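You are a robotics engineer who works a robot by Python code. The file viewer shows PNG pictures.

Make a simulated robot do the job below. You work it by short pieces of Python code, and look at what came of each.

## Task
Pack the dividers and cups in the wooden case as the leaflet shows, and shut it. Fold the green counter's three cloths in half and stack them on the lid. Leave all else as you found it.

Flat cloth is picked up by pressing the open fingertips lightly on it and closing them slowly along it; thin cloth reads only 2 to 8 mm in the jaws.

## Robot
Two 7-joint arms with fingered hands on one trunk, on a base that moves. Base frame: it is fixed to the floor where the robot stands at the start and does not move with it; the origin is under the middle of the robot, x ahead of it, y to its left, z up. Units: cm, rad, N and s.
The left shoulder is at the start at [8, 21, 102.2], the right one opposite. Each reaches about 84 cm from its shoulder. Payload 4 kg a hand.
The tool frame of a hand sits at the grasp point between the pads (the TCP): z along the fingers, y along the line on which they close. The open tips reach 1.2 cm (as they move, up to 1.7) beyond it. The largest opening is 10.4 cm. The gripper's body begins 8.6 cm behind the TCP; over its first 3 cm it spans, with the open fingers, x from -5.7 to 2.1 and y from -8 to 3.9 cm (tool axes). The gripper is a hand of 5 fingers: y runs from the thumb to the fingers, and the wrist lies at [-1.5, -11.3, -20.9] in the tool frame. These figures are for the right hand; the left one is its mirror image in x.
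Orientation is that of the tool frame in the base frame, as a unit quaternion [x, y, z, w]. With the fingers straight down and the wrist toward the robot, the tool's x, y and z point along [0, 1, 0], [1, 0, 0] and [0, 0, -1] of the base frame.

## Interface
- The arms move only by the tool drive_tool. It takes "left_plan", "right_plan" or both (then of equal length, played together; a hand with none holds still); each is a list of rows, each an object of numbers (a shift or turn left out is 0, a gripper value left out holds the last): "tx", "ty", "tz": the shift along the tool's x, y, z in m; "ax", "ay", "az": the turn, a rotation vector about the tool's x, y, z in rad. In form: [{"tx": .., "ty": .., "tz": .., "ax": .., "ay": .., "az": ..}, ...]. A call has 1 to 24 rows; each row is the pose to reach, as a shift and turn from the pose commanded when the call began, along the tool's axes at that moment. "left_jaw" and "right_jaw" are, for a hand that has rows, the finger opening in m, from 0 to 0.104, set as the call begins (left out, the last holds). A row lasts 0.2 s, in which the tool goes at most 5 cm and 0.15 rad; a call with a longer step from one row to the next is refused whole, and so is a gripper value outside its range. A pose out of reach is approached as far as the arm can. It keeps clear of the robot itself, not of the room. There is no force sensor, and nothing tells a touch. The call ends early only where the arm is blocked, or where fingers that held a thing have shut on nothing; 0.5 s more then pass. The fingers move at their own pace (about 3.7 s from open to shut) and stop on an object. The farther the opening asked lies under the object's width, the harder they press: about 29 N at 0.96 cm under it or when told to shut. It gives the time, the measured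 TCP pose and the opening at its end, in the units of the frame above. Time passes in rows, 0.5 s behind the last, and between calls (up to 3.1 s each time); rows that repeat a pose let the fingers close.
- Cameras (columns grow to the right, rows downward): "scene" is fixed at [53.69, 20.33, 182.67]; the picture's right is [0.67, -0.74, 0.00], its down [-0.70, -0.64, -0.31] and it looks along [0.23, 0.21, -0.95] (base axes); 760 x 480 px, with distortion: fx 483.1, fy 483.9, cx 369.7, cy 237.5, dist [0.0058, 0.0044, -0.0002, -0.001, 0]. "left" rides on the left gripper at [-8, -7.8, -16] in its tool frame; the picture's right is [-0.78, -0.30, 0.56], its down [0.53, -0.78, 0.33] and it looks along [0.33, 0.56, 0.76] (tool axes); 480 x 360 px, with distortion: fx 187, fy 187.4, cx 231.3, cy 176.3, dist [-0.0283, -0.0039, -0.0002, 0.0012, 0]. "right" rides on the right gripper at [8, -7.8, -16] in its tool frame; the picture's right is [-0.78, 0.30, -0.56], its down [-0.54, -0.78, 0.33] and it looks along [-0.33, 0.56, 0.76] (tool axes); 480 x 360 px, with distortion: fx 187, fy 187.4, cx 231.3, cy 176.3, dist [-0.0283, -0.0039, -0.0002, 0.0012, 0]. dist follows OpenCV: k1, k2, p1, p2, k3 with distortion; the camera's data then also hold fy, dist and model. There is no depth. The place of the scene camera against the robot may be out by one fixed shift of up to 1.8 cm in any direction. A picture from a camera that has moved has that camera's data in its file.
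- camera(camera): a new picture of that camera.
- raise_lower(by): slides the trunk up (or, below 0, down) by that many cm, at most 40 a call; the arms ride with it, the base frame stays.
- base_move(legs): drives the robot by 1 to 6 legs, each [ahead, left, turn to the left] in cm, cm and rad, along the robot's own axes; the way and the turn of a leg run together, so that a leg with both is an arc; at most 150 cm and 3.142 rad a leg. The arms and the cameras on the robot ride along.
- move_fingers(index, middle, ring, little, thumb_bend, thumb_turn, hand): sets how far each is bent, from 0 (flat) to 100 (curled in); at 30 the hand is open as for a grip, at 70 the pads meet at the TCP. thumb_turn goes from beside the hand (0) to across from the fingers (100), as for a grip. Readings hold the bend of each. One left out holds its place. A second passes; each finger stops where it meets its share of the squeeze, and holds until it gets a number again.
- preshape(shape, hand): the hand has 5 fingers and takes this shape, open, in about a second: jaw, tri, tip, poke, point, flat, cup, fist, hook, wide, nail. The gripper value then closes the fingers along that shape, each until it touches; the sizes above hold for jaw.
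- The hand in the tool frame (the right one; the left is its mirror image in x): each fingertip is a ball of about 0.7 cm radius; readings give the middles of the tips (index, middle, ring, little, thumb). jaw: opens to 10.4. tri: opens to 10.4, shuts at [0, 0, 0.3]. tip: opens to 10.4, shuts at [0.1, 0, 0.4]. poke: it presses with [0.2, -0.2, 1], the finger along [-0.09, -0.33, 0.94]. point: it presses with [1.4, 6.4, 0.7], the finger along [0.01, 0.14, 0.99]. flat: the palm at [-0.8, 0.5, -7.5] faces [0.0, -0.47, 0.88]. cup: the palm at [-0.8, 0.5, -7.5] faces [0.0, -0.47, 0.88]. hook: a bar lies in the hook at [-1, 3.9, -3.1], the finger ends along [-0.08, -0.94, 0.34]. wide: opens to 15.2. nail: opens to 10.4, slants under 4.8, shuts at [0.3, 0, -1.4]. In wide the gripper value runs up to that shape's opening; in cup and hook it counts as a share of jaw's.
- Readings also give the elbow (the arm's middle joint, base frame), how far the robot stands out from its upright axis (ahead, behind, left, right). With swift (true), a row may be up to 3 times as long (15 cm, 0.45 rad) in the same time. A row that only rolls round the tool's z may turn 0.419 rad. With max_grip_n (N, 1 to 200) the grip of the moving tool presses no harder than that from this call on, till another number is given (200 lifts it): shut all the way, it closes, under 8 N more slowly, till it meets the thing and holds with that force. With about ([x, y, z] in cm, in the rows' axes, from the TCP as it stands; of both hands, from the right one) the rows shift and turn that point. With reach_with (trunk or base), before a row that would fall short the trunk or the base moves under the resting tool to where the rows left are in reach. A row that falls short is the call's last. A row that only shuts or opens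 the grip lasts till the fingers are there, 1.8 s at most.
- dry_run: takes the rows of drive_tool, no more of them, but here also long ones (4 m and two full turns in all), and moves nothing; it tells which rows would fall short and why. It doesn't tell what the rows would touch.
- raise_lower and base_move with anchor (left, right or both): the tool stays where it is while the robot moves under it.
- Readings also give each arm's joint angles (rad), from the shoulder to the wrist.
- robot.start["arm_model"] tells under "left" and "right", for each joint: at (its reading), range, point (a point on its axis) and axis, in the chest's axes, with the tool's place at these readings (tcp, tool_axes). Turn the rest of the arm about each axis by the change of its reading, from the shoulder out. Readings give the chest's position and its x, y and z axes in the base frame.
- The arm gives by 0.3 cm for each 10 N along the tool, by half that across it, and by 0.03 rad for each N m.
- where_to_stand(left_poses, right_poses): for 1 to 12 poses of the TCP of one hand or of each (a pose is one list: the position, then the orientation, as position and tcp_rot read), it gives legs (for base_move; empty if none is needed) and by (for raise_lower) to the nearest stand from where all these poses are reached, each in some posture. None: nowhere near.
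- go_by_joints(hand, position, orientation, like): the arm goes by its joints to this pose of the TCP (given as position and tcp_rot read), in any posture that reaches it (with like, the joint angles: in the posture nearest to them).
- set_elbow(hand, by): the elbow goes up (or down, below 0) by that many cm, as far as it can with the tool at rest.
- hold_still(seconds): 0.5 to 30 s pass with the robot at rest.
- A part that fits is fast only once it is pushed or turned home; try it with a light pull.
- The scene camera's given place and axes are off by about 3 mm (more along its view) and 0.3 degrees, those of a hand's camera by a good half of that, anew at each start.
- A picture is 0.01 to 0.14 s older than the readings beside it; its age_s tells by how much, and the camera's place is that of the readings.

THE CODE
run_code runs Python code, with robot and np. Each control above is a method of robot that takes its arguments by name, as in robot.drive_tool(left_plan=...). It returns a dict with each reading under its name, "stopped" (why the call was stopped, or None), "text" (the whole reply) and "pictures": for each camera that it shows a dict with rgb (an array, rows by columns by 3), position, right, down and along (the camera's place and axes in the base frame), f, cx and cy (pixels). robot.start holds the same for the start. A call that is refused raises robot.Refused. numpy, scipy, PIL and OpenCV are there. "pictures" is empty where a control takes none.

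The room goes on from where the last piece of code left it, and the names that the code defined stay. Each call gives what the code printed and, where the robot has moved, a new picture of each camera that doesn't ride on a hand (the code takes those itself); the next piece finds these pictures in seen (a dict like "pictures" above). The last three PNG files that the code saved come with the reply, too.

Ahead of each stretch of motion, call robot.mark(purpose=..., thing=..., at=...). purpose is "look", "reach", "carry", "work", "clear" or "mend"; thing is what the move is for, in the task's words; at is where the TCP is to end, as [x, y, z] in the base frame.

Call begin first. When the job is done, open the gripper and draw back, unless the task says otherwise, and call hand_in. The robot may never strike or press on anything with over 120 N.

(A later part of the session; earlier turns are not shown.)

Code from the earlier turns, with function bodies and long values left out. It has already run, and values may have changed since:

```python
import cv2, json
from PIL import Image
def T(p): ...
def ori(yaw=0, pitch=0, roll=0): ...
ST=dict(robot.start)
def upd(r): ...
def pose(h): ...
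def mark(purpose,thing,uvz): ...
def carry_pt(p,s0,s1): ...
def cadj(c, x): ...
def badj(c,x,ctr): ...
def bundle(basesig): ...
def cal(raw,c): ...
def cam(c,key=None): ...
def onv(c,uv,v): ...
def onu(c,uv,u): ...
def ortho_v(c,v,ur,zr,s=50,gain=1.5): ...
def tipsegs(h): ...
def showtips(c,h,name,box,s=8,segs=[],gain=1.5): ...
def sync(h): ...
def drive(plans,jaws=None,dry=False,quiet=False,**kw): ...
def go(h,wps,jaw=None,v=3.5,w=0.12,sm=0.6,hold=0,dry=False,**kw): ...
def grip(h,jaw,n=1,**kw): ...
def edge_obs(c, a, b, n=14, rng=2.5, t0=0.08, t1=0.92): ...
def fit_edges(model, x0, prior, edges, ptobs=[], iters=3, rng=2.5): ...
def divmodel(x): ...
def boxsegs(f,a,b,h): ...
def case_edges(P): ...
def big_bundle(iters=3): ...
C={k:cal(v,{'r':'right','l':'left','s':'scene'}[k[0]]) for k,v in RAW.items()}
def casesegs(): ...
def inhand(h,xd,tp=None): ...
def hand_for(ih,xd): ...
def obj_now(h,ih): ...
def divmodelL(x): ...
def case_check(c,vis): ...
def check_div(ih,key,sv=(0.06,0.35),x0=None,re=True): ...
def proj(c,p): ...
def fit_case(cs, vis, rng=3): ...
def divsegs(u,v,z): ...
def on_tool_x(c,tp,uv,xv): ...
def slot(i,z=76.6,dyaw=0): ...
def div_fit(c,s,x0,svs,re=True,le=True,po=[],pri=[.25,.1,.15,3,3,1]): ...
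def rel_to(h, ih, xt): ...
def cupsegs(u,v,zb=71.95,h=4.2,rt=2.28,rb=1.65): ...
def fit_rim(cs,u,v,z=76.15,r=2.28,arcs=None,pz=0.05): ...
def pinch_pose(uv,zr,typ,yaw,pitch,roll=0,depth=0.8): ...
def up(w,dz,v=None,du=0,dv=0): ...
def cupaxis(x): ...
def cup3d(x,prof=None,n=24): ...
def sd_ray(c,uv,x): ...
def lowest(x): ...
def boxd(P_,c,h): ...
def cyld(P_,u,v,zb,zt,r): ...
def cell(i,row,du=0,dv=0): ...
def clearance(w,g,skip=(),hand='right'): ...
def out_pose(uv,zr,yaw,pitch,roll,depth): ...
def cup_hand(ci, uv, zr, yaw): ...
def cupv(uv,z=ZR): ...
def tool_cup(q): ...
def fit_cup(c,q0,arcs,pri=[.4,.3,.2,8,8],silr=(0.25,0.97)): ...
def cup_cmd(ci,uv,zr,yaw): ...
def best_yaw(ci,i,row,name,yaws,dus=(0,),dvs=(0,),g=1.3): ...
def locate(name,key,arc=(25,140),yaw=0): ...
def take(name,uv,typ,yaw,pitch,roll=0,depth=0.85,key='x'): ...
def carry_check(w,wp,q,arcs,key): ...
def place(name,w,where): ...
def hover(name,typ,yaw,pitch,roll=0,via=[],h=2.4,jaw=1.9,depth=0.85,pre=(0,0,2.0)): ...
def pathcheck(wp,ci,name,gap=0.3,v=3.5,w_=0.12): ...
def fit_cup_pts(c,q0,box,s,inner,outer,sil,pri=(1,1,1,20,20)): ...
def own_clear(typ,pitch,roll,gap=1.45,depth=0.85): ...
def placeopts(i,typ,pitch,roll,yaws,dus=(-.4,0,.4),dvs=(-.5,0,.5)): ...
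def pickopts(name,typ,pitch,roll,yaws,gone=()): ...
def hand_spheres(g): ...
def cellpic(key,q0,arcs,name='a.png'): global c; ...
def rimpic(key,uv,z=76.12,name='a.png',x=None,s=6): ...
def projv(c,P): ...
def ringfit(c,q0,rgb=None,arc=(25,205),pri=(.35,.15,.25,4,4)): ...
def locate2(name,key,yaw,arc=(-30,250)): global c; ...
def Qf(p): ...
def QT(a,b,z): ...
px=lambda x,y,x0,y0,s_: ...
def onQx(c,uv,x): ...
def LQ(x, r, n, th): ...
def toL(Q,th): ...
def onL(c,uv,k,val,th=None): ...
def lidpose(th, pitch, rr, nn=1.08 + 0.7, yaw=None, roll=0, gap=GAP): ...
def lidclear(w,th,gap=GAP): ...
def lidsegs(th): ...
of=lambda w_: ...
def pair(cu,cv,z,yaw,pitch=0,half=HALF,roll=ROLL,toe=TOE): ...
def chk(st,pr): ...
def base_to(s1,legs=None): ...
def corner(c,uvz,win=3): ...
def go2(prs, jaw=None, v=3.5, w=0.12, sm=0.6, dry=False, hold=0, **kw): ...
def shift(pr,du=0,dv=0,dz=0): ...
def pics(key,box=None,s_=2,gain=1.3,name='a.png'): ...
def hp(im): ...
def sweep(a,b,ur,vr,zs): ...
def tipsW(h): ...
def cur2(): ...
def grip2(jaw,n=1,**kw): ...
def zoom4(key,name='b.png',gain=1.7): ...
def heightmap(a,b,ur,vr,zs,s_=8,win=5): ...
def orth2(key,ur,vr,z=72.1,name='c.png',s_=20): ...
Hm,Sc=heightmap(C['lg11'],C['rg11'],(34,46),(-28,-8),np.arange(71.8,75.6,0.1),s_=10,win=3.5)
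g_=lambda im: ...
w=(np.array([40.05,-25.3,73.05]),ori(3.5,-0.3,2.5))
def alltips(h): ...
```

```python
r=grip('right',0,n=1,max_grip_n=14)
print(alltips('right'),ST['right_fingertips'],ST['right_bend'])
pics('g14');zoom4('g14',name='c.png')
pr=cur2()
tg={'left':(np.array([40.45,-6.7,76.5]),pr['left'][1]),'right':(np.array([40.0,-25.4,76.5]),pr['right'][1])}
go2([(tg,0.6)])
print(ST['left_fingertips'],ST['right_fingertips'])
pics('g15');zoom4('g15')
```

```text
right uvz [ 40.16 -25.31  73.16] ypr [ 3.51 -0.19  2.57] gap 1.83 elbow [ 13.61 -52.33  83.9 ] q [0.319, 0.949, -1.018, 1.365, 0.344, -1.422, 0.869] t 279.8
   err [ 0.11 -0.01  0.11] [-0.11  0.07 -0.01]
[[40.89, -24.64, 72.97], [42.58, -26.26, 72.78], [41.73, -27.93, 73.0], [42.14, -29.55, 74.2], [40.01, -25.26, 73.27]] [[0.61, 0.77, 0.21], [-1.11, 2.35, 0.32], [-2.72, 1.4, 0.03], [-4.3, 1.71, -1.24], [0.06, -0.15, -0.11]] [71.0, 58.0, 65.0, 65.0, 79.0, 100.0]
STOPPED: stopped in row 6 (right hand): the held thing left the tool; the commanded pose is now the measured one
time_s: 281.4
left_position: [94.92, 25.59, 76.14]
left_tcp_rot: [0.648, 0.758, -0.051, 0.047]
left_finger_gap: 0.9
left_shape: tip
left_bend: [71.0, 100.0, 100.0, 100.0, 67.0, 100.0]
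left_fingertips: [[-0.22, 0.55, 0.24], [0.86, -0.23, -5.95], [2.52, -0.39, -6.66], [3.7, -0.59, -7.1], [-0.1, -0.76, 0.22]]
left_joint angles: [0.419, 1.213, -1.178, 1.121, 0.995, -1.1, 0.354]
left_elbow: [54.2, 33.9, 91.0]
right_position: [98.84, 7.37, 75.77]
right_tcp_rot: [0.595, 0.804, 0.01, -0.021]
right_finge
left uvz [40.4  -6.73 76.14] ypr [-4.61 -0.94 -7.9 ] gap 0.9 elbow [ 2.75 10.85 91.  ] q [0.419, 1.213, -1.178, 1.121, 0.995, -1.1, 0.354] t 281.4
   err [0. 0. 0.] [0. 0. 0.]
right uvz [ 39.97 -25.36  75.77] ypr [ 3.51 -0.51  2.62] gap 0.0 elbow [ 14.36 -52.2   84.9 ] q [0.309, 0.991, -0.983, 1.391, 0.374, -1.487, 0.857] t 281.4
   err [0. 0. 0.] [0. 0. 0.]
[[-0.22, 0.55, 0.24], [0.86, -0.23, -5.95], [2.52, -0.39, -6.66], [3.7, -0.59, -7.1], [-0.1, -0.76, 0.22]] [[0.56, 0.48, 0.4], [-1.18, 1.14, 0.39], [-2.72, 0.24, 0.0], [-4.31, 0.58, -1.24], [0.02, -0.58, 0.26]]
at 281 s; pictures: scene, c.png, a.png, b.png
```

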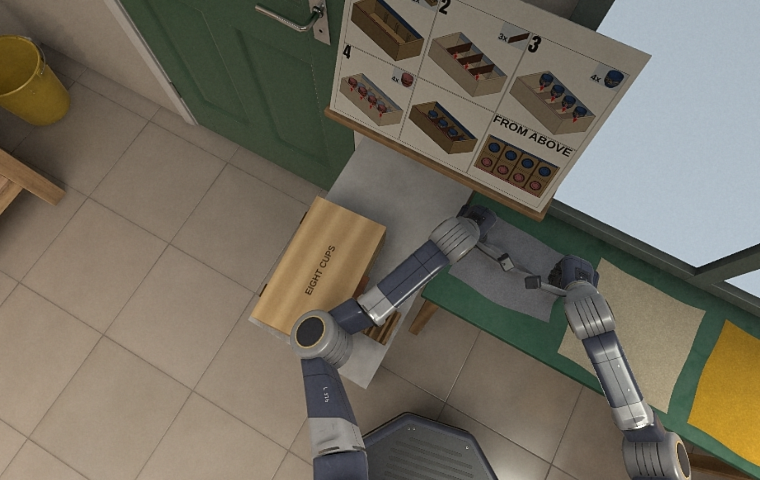

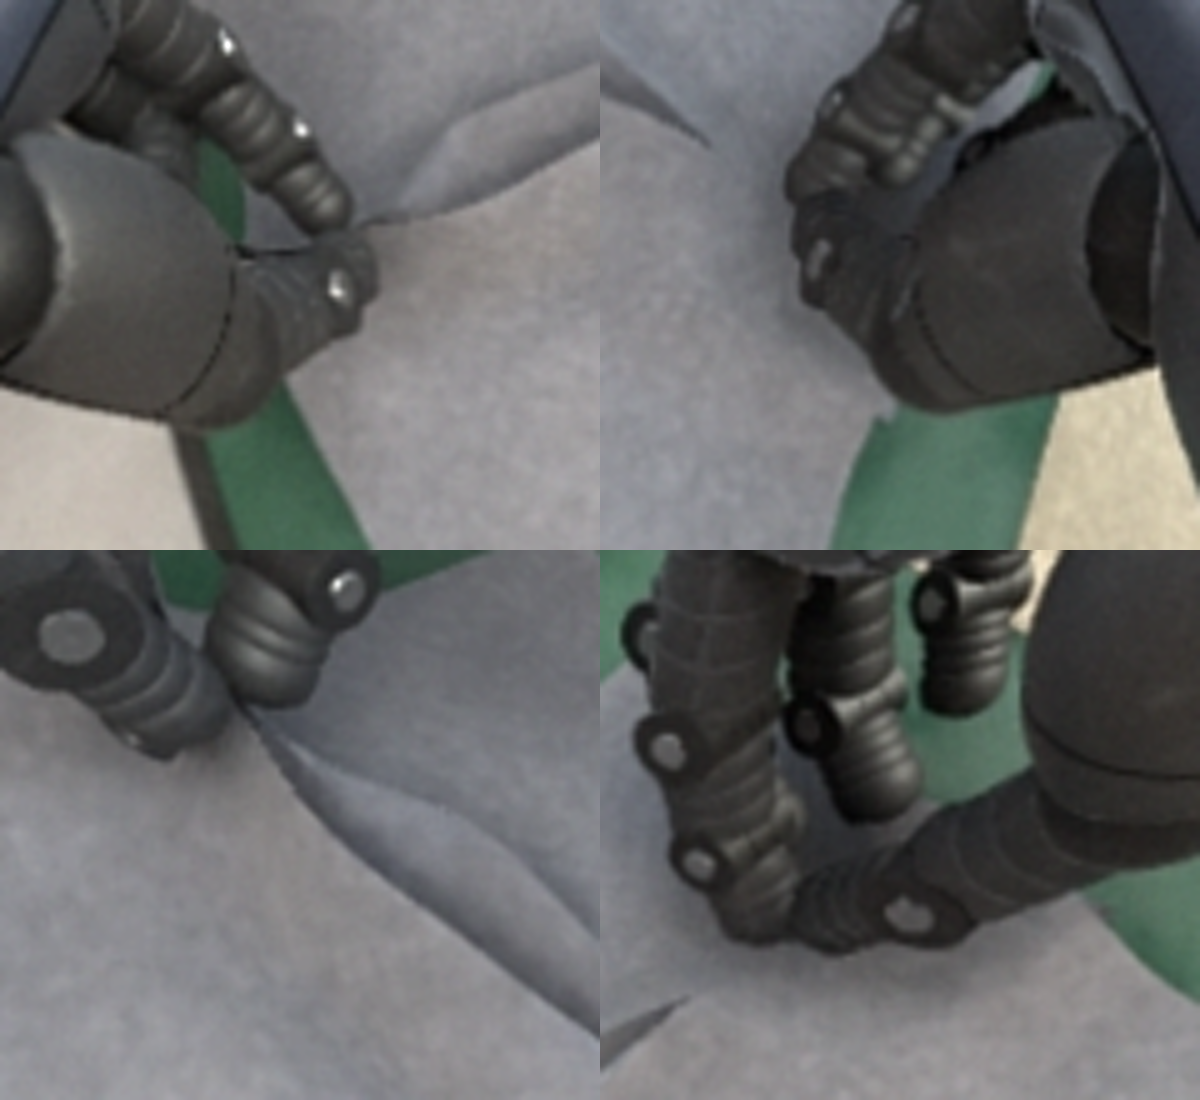

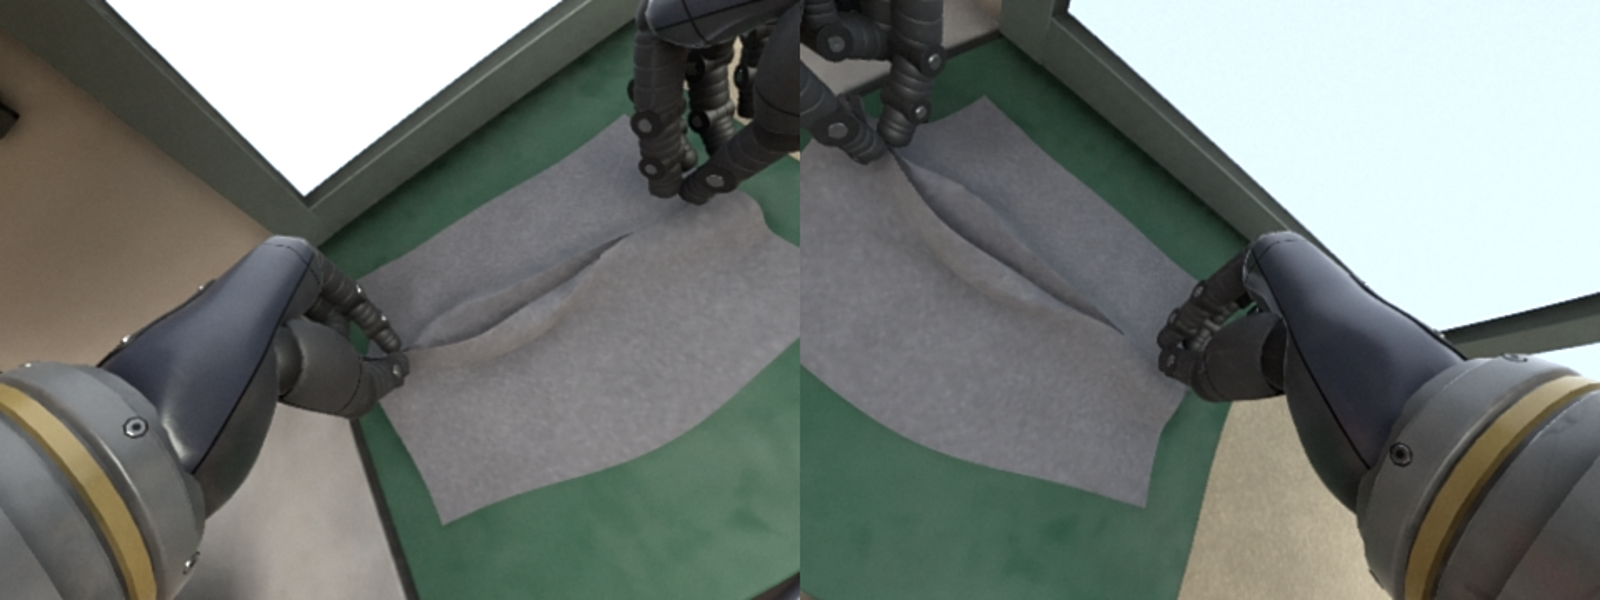

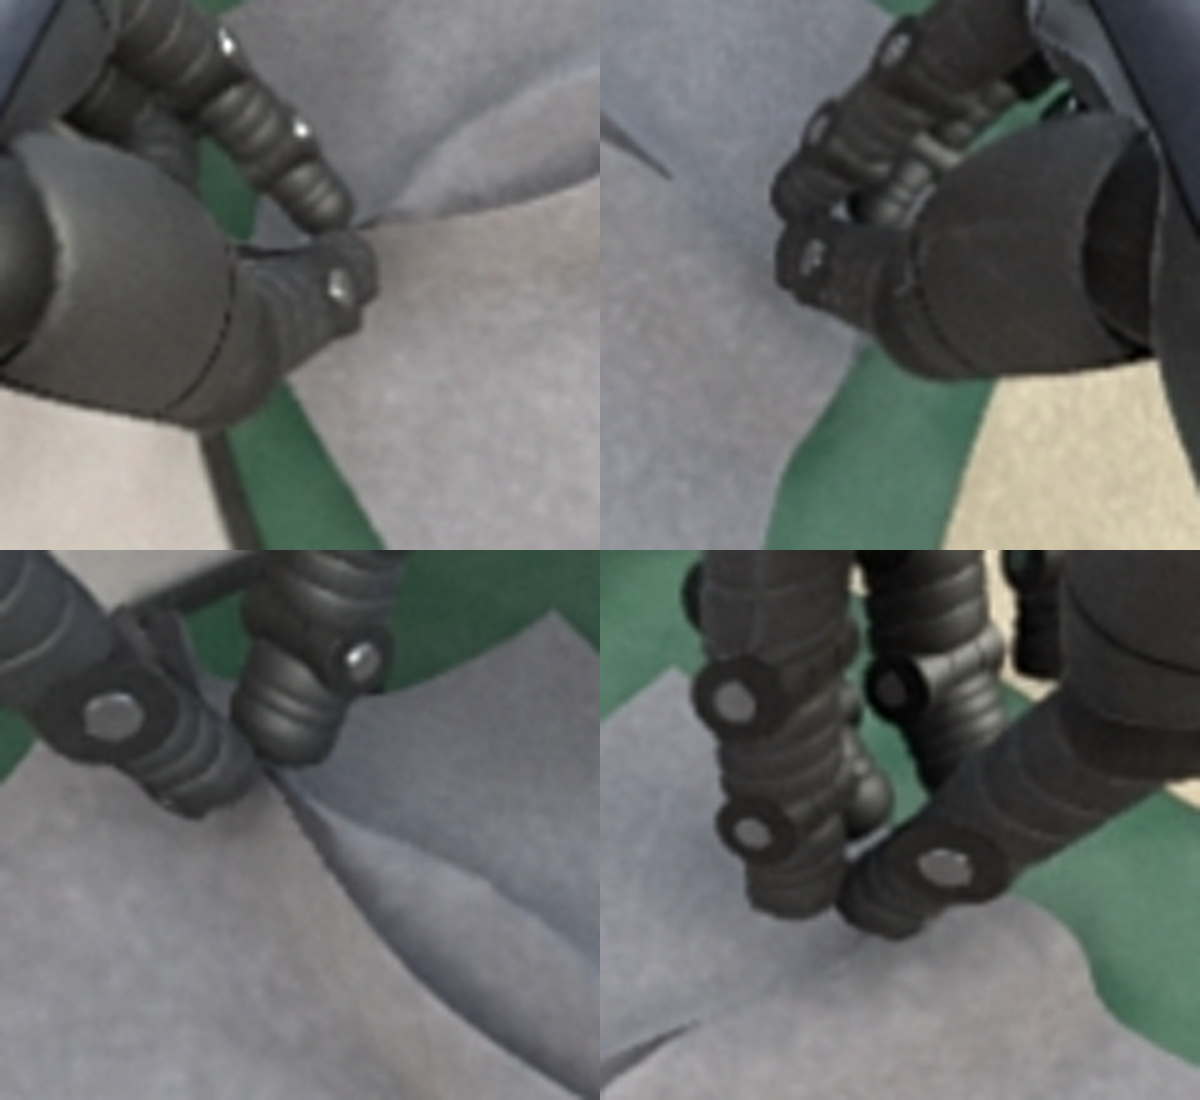

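```python
mark('mend','grey cloth',(34,-25,73.1))
pr=cur2()
go('left',[((39.5,-6.7,74.4),pr['left'][1],1.0)])
grip('left',2.6)
pr=cur2()
tg={'left':(np.array([35.5,-8.0,77.6]),ori(-3,1,-8)),'right':(np.array([35.0,-25.2,77.6]),ori(3.5,1,4))}
go2([({'left':up(pr['left'],3.0),'right':up(pr['right'],1.5,du=-1)},1.2),(tg,1.5)])
pics('g16');orth2('g16',(24,54),(-32,-1),s_=22)
```

```text
left uvz [39.48 -6.68 74.43] ypr [-4.6  -0.77 -7.75] gap 0.9 elbow [ 1.77 11.08 89.8 ] q [0.447, 1.168, -1.196, 1.161, 0.963, -1.082, 0.365] t 282.9
   err [-0.02  0.02  0.03] [-0.17  0.15  0.01]
left uvz [39.48 -6.68 74.39] ypr [-4.61 -0.94 -7.9 ] gap 2.51 elbow [ 1.77 11.08 89.8 ] q [0.447, 1.168, -1.196, 1.159, 0.963, -1.082, 0.365] t 284.1
   err [-0.02  0.02 -0.01] [-0.  0. -0.]
left uvz [35.5  -7.93 77.56] ypr [-2.78  0.8  -7.97] gap 2.51 elbow [-0.14 12.98 89.5 ] q [0.545, 1.159, -1.215, 1.422, 0.892, -1.185, 0.538] t 286.0
   err [-0.    0.07 -0.04] [ 0.17  0.03 -0.24]
right uvz [ 34.94 -25.21  77.63] ypr [3.39 1.33 3.98] gap 0.0 elbow [ 12.96 -52.89  83.2 ] q [0.347, 0.923, -1.002, 1.63, 0.321, -1.618, 0.93] t 286.0
   err [-0.06 -0.01  0.03] [-0.34 -0.02  0.09]
at 286 s; pictures: scene, a.png, c.png
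```

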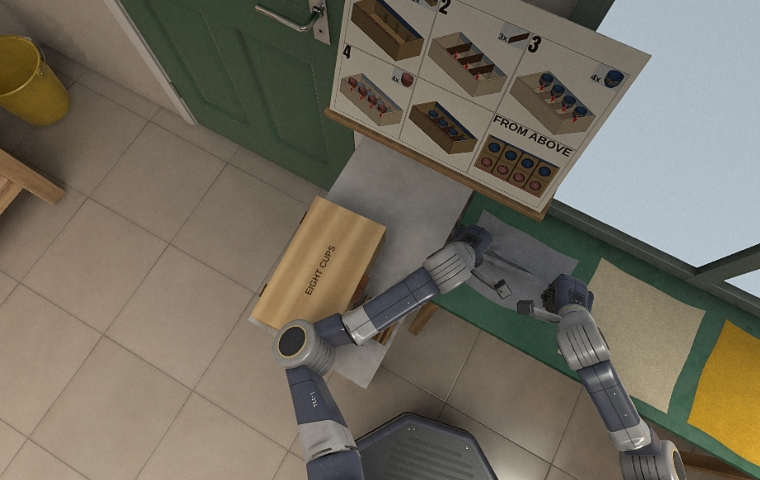

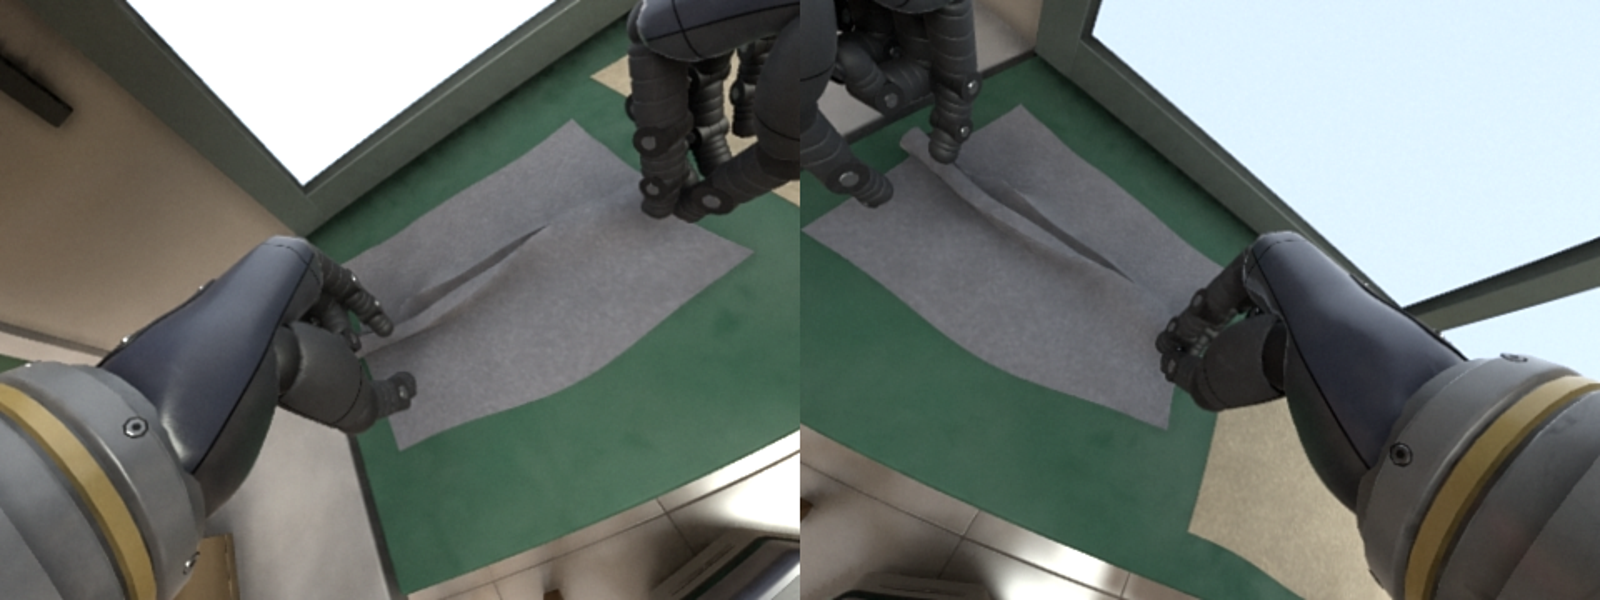

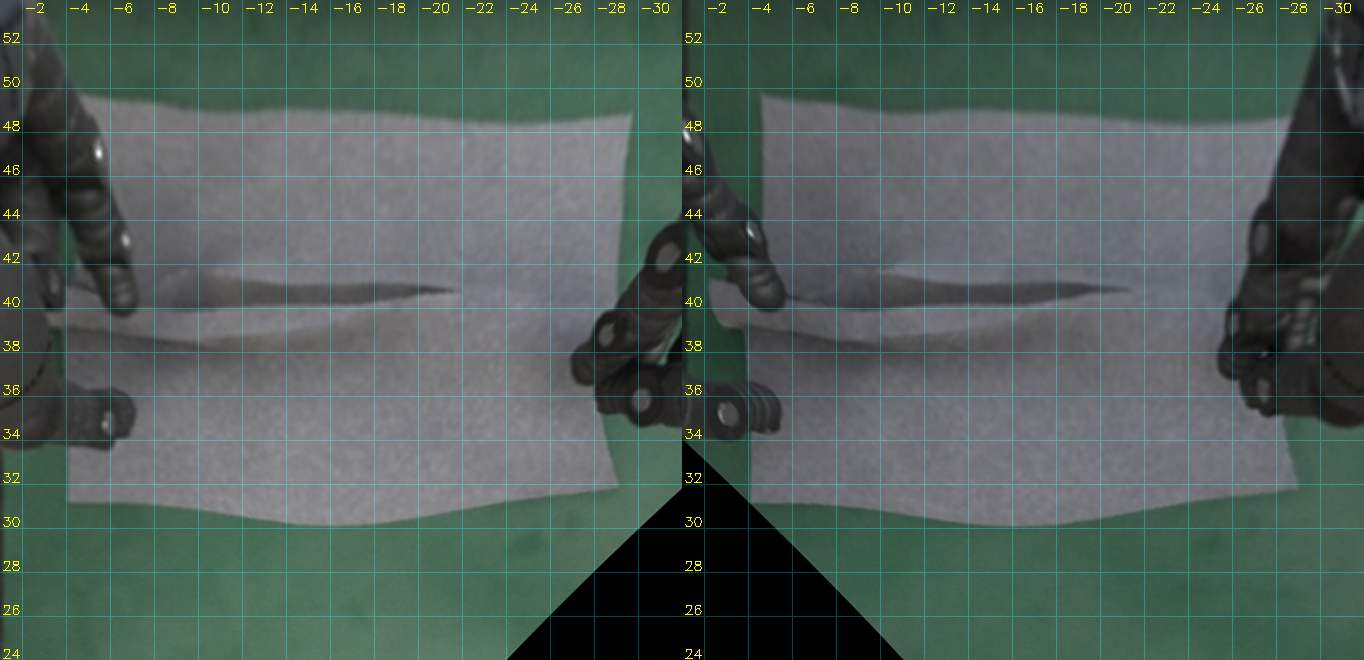

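```python
a={'left':(np.array([34.4,-8.0,73.04]),ori(-3,0,-8)),'right':(np.array([34.3,-25.0,73.04]),ori(3.5,0,4))}
b={'left':(a['left'][0]+[-6.0,0,0],a['left'][1]),'right':(a['right'][0]+[-7.0,0,0],a['right'][1])}
go2([(shift(a,dz=0.8),1.2),(a,0.4),(b,0.6)])
print(alltips('left'),alltips('right'))
pics('g17');orth2('g17',(22,54),(-32,-1),s_=22)
```

```text
left uvz [28.52 -7.95 73.24] ypr [-2.83  0.17 -7.75] gap 2.79 elbow [-5.92 14.16 85.1 ] q [0.74, 0.983, -1.337, 1.686, 0.757, -1.206, 0.595] t 290.2
   err [0.12 0.05 0.2 ] [-0.19  0.25 -0.15]
right uvz [ 27.48 -25.06  73.32] ypr [3.51 0.48 3.78] gap 0.0 elbow [  8.72 -53.83  79.2 ] q [0.414, 0.726, -1.157, 1.836, 0.173, -1.677, 1.026] t 290.2
   err [ 0.18 -0.06  0.28] [-0.48 -0.22 -0.04]
[[30.59, -8.12, 72.82], [28.23, -6.52, 77.89], [28.02, -4.71, 78.32], [27.92, -3.5, 78.87], [26.43, -7.92, 72.95]] [[27.49, -24.32, 73.04], [28.33, -26.1, 72.9], [27.54, -27.8, 73.16], [27.99, -29.37, 74.3], [27.67, -25.33, 73.18]]
at 290 s; pictures: scene, a.png, c.png
```

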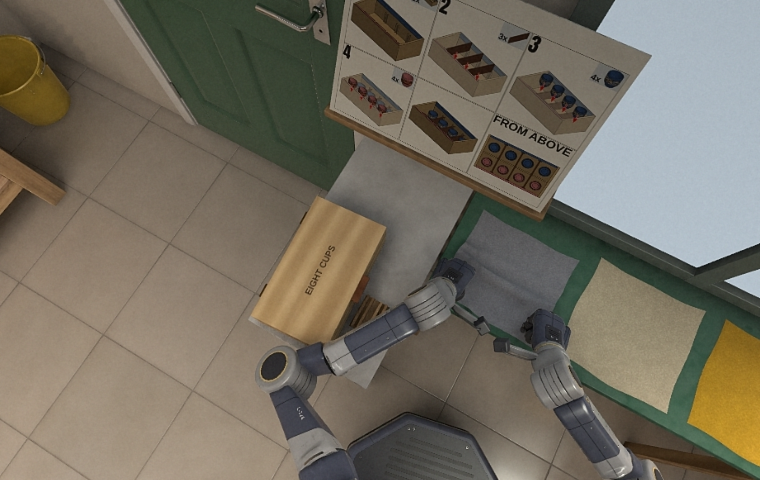

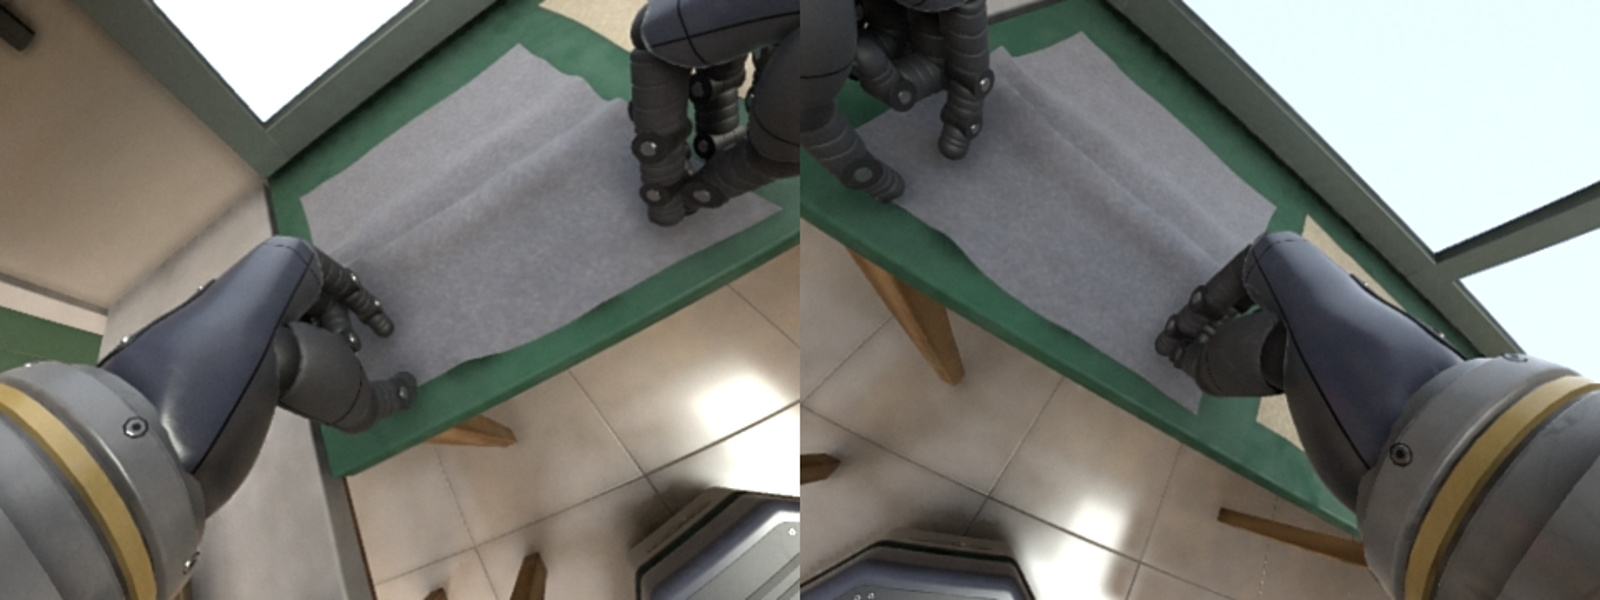

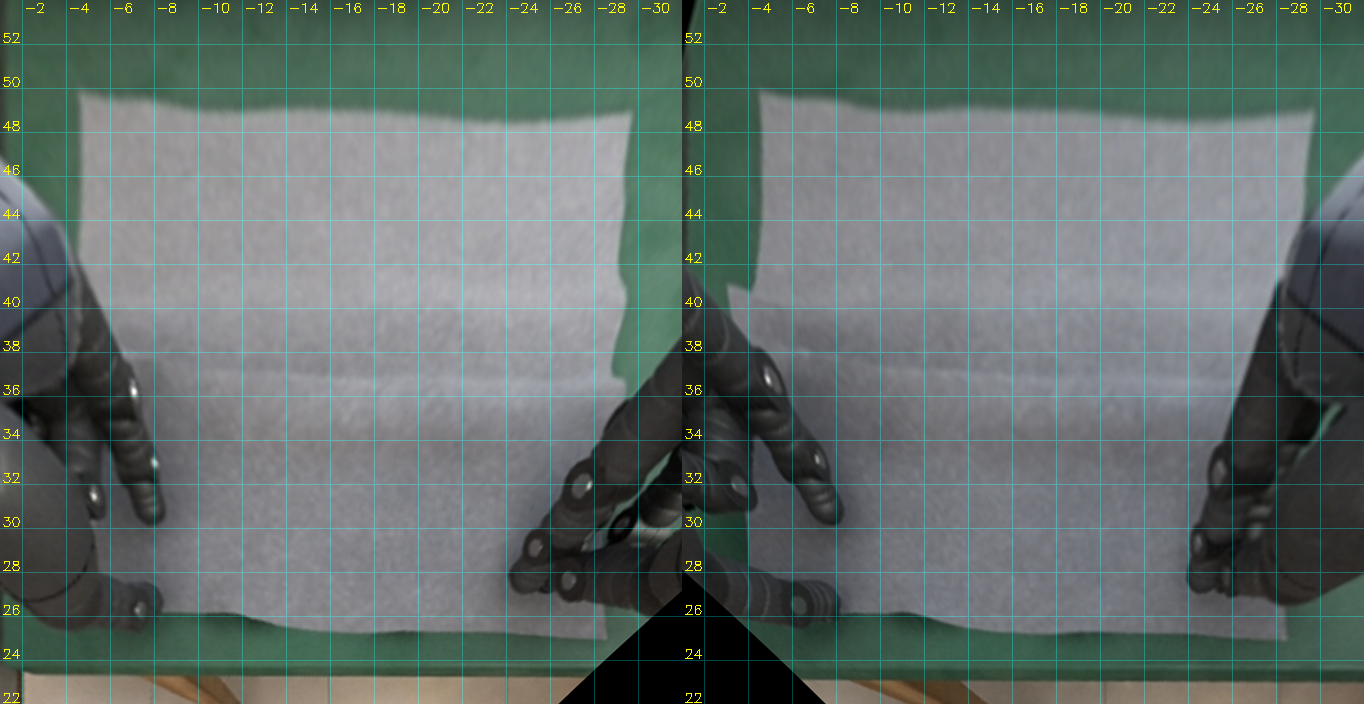

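```python
mark('reach','grey cloth',(38.1,-25.3,73.25))
pr=cur2()
a={'left':(np.array([36.6,-7.2,73.2]),ori(-3,3,-8)),'right':(np.array([35.6,-25.3,73.2]),ori(3,3,4))}
b=shift(a,du=2.6)
go2([(shift(pr,dz=1.8,du=0.3),1.0),(shift(a,dz=2.0),1.6),(shift(a,dz=0.7),0.8),(a,0.4),(b,0.45)],jaw=2.8)
print(alltips('left'),alltips('right'))
pics('g18');orth2('g18',(22,54),(-32,-1),s_=22);zoom4('g18')
```

```text
left uvz [39.23 -7.17 73.33] ypr [-2.97  2.87 -7.76] gap 2.91 elbow [ 0.58 11.26 88.1 ] q [0.48, 1.103, -1.218, 1.232, 0.857, -1.018, 0.44] t 294.3
   err [0.03 0.03 0.13] [ 0.12  0.24 -0.05]
right uvz [ 38.1  -25.28  73.33] ypr [3.18 2.65 4.12] gap 2.79 elbow [ 11.97 -53.17  82.2 ] q [0.36, 0.871, -1.037, 1.494, 0.264, -1.433, 0.911] t 294.3
   err [-0.1   0.02  0.13] [ 0.36  0.13 -0.15]
[[41.32, -7.34, 73.07], [38.71, -5.58, 77.93], [38.38, -3.86, 78.56], [38.31, -2.69, 79.05], [36.93, -7.14, 72.98]] [[40.15, -24.51, 73.1], [40.27, -26.3, 72.91], [40.41, -27.83, 73.22], [40.7, -29.5, 74.36], [35.87, -25.39, 72.91]]
at 294 s; pictures: scene, a.png, c.png, b.png
```

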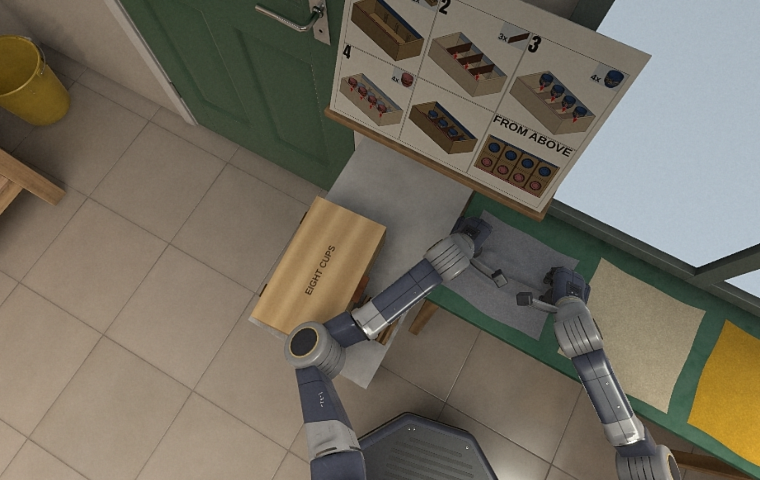

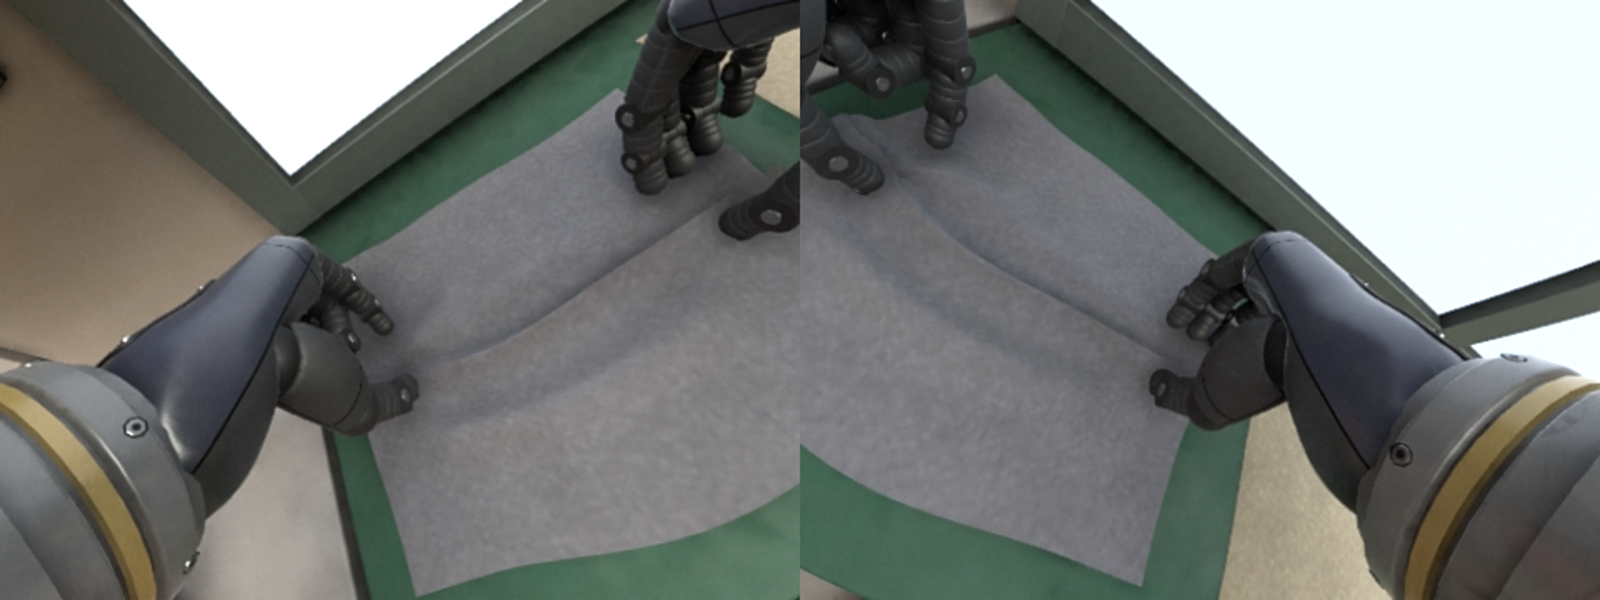

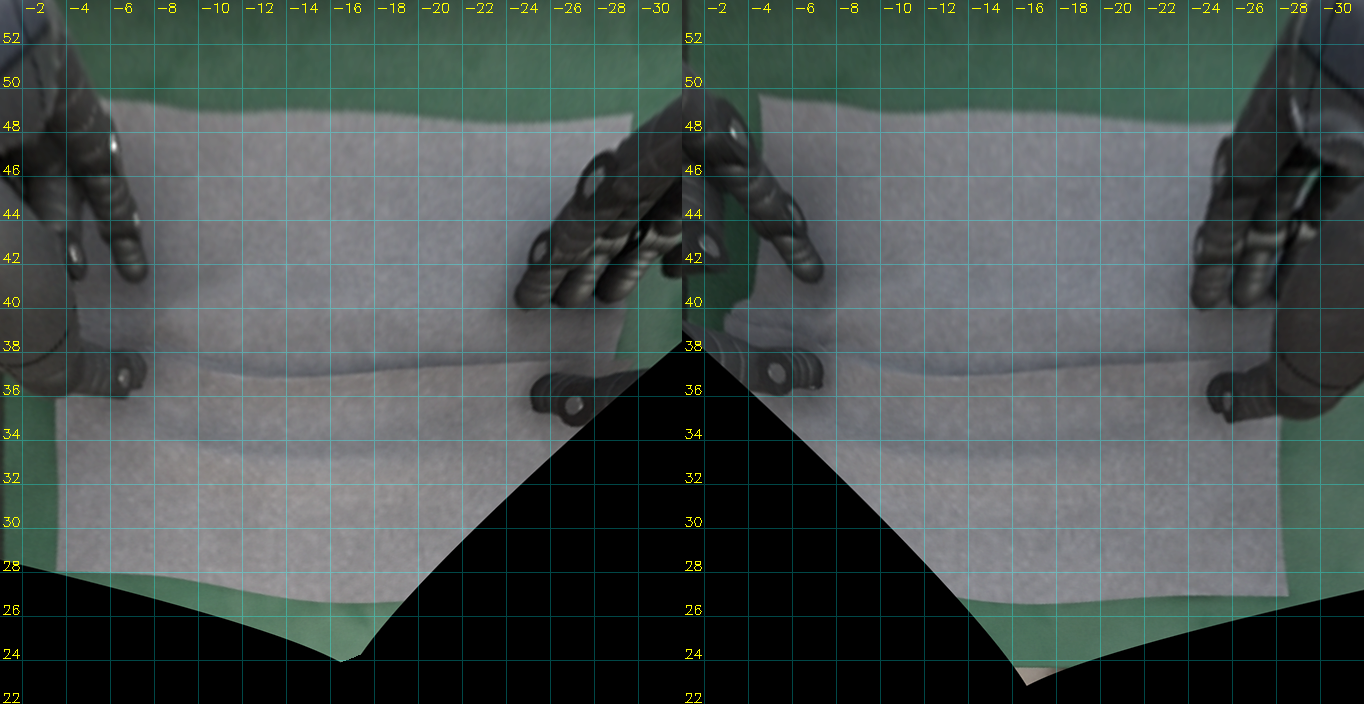

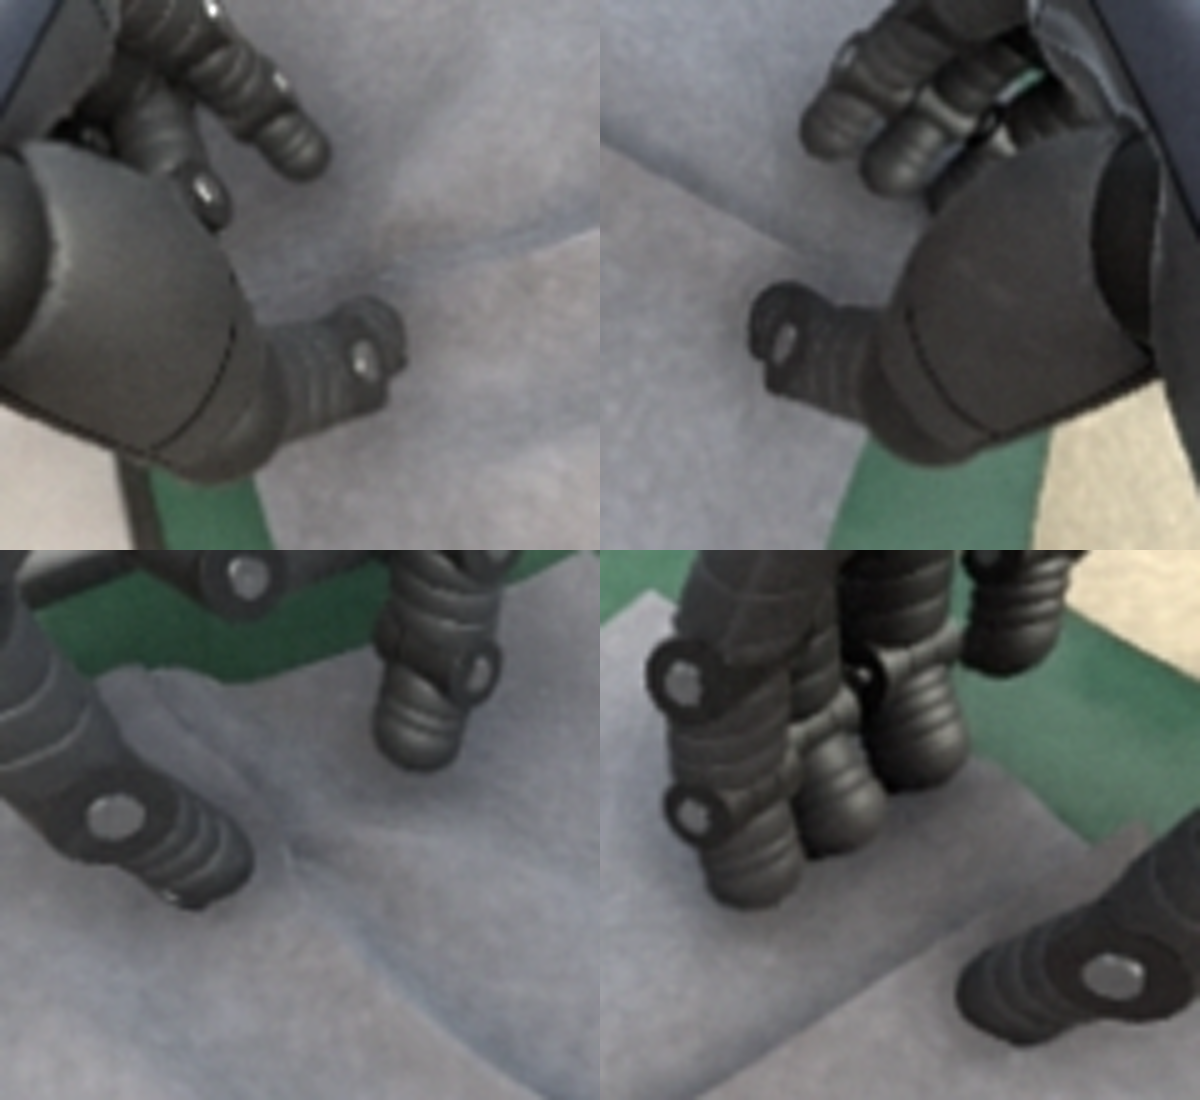

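```python
b2={'left':(np.array([40.5,-7.2,73.14]),ori(-3,1.2,-8)),'right':(np.array([39.5,-25.3,73.17]),ori(3,1.6,3))}
go2([(b2,0.4)])
print(alltips('left'),alltips('right'))
pics('g19');orth2('g19',(22,54),(-32,-1),s_=22);zoom4('g19')
```

```text
left uvz [40.41 -7.21 73.28] ypr [-3.07  1.22 -8.09] gap 2.84 elbow [ 1.83 10.45 88.9 ] q [0.424, 1.134, -1.196, 1.136, 0.906, -1.023, 0.398] t 295.7
   err [-0.09 -0.01  0.14] [-0.01 -0.09  0.08]
right uvz [ 39.41 -25.27  73.31] ypr [2.81 1.77 3.19] gap 2.69 elbow [ 12.86 -52.46  83.  ] q [0.328, 0.909, -1.016, 1.417, 0.288, -1.426, 0.894] t 295.7
   err [-0.09  0.03  0.14] [-0.18  0.18  0.18]
[[42.49, -7.38, 72.96], [39.98, -5.62, 77.78], [39.72, -3.87, 78.52], [39.62, -2.74, 78.84], [38.14, -7.11, 72.94]] [[41.46, -24.52, 73.04], [41.56, -26.32, 72.88], [41.69, -27.84, 73.21], [41.99, -29.49, 74.37], [37.3, -25.38, 72.97]]
at 296 s; pictures: scene, a.png, c.png, b.png
```

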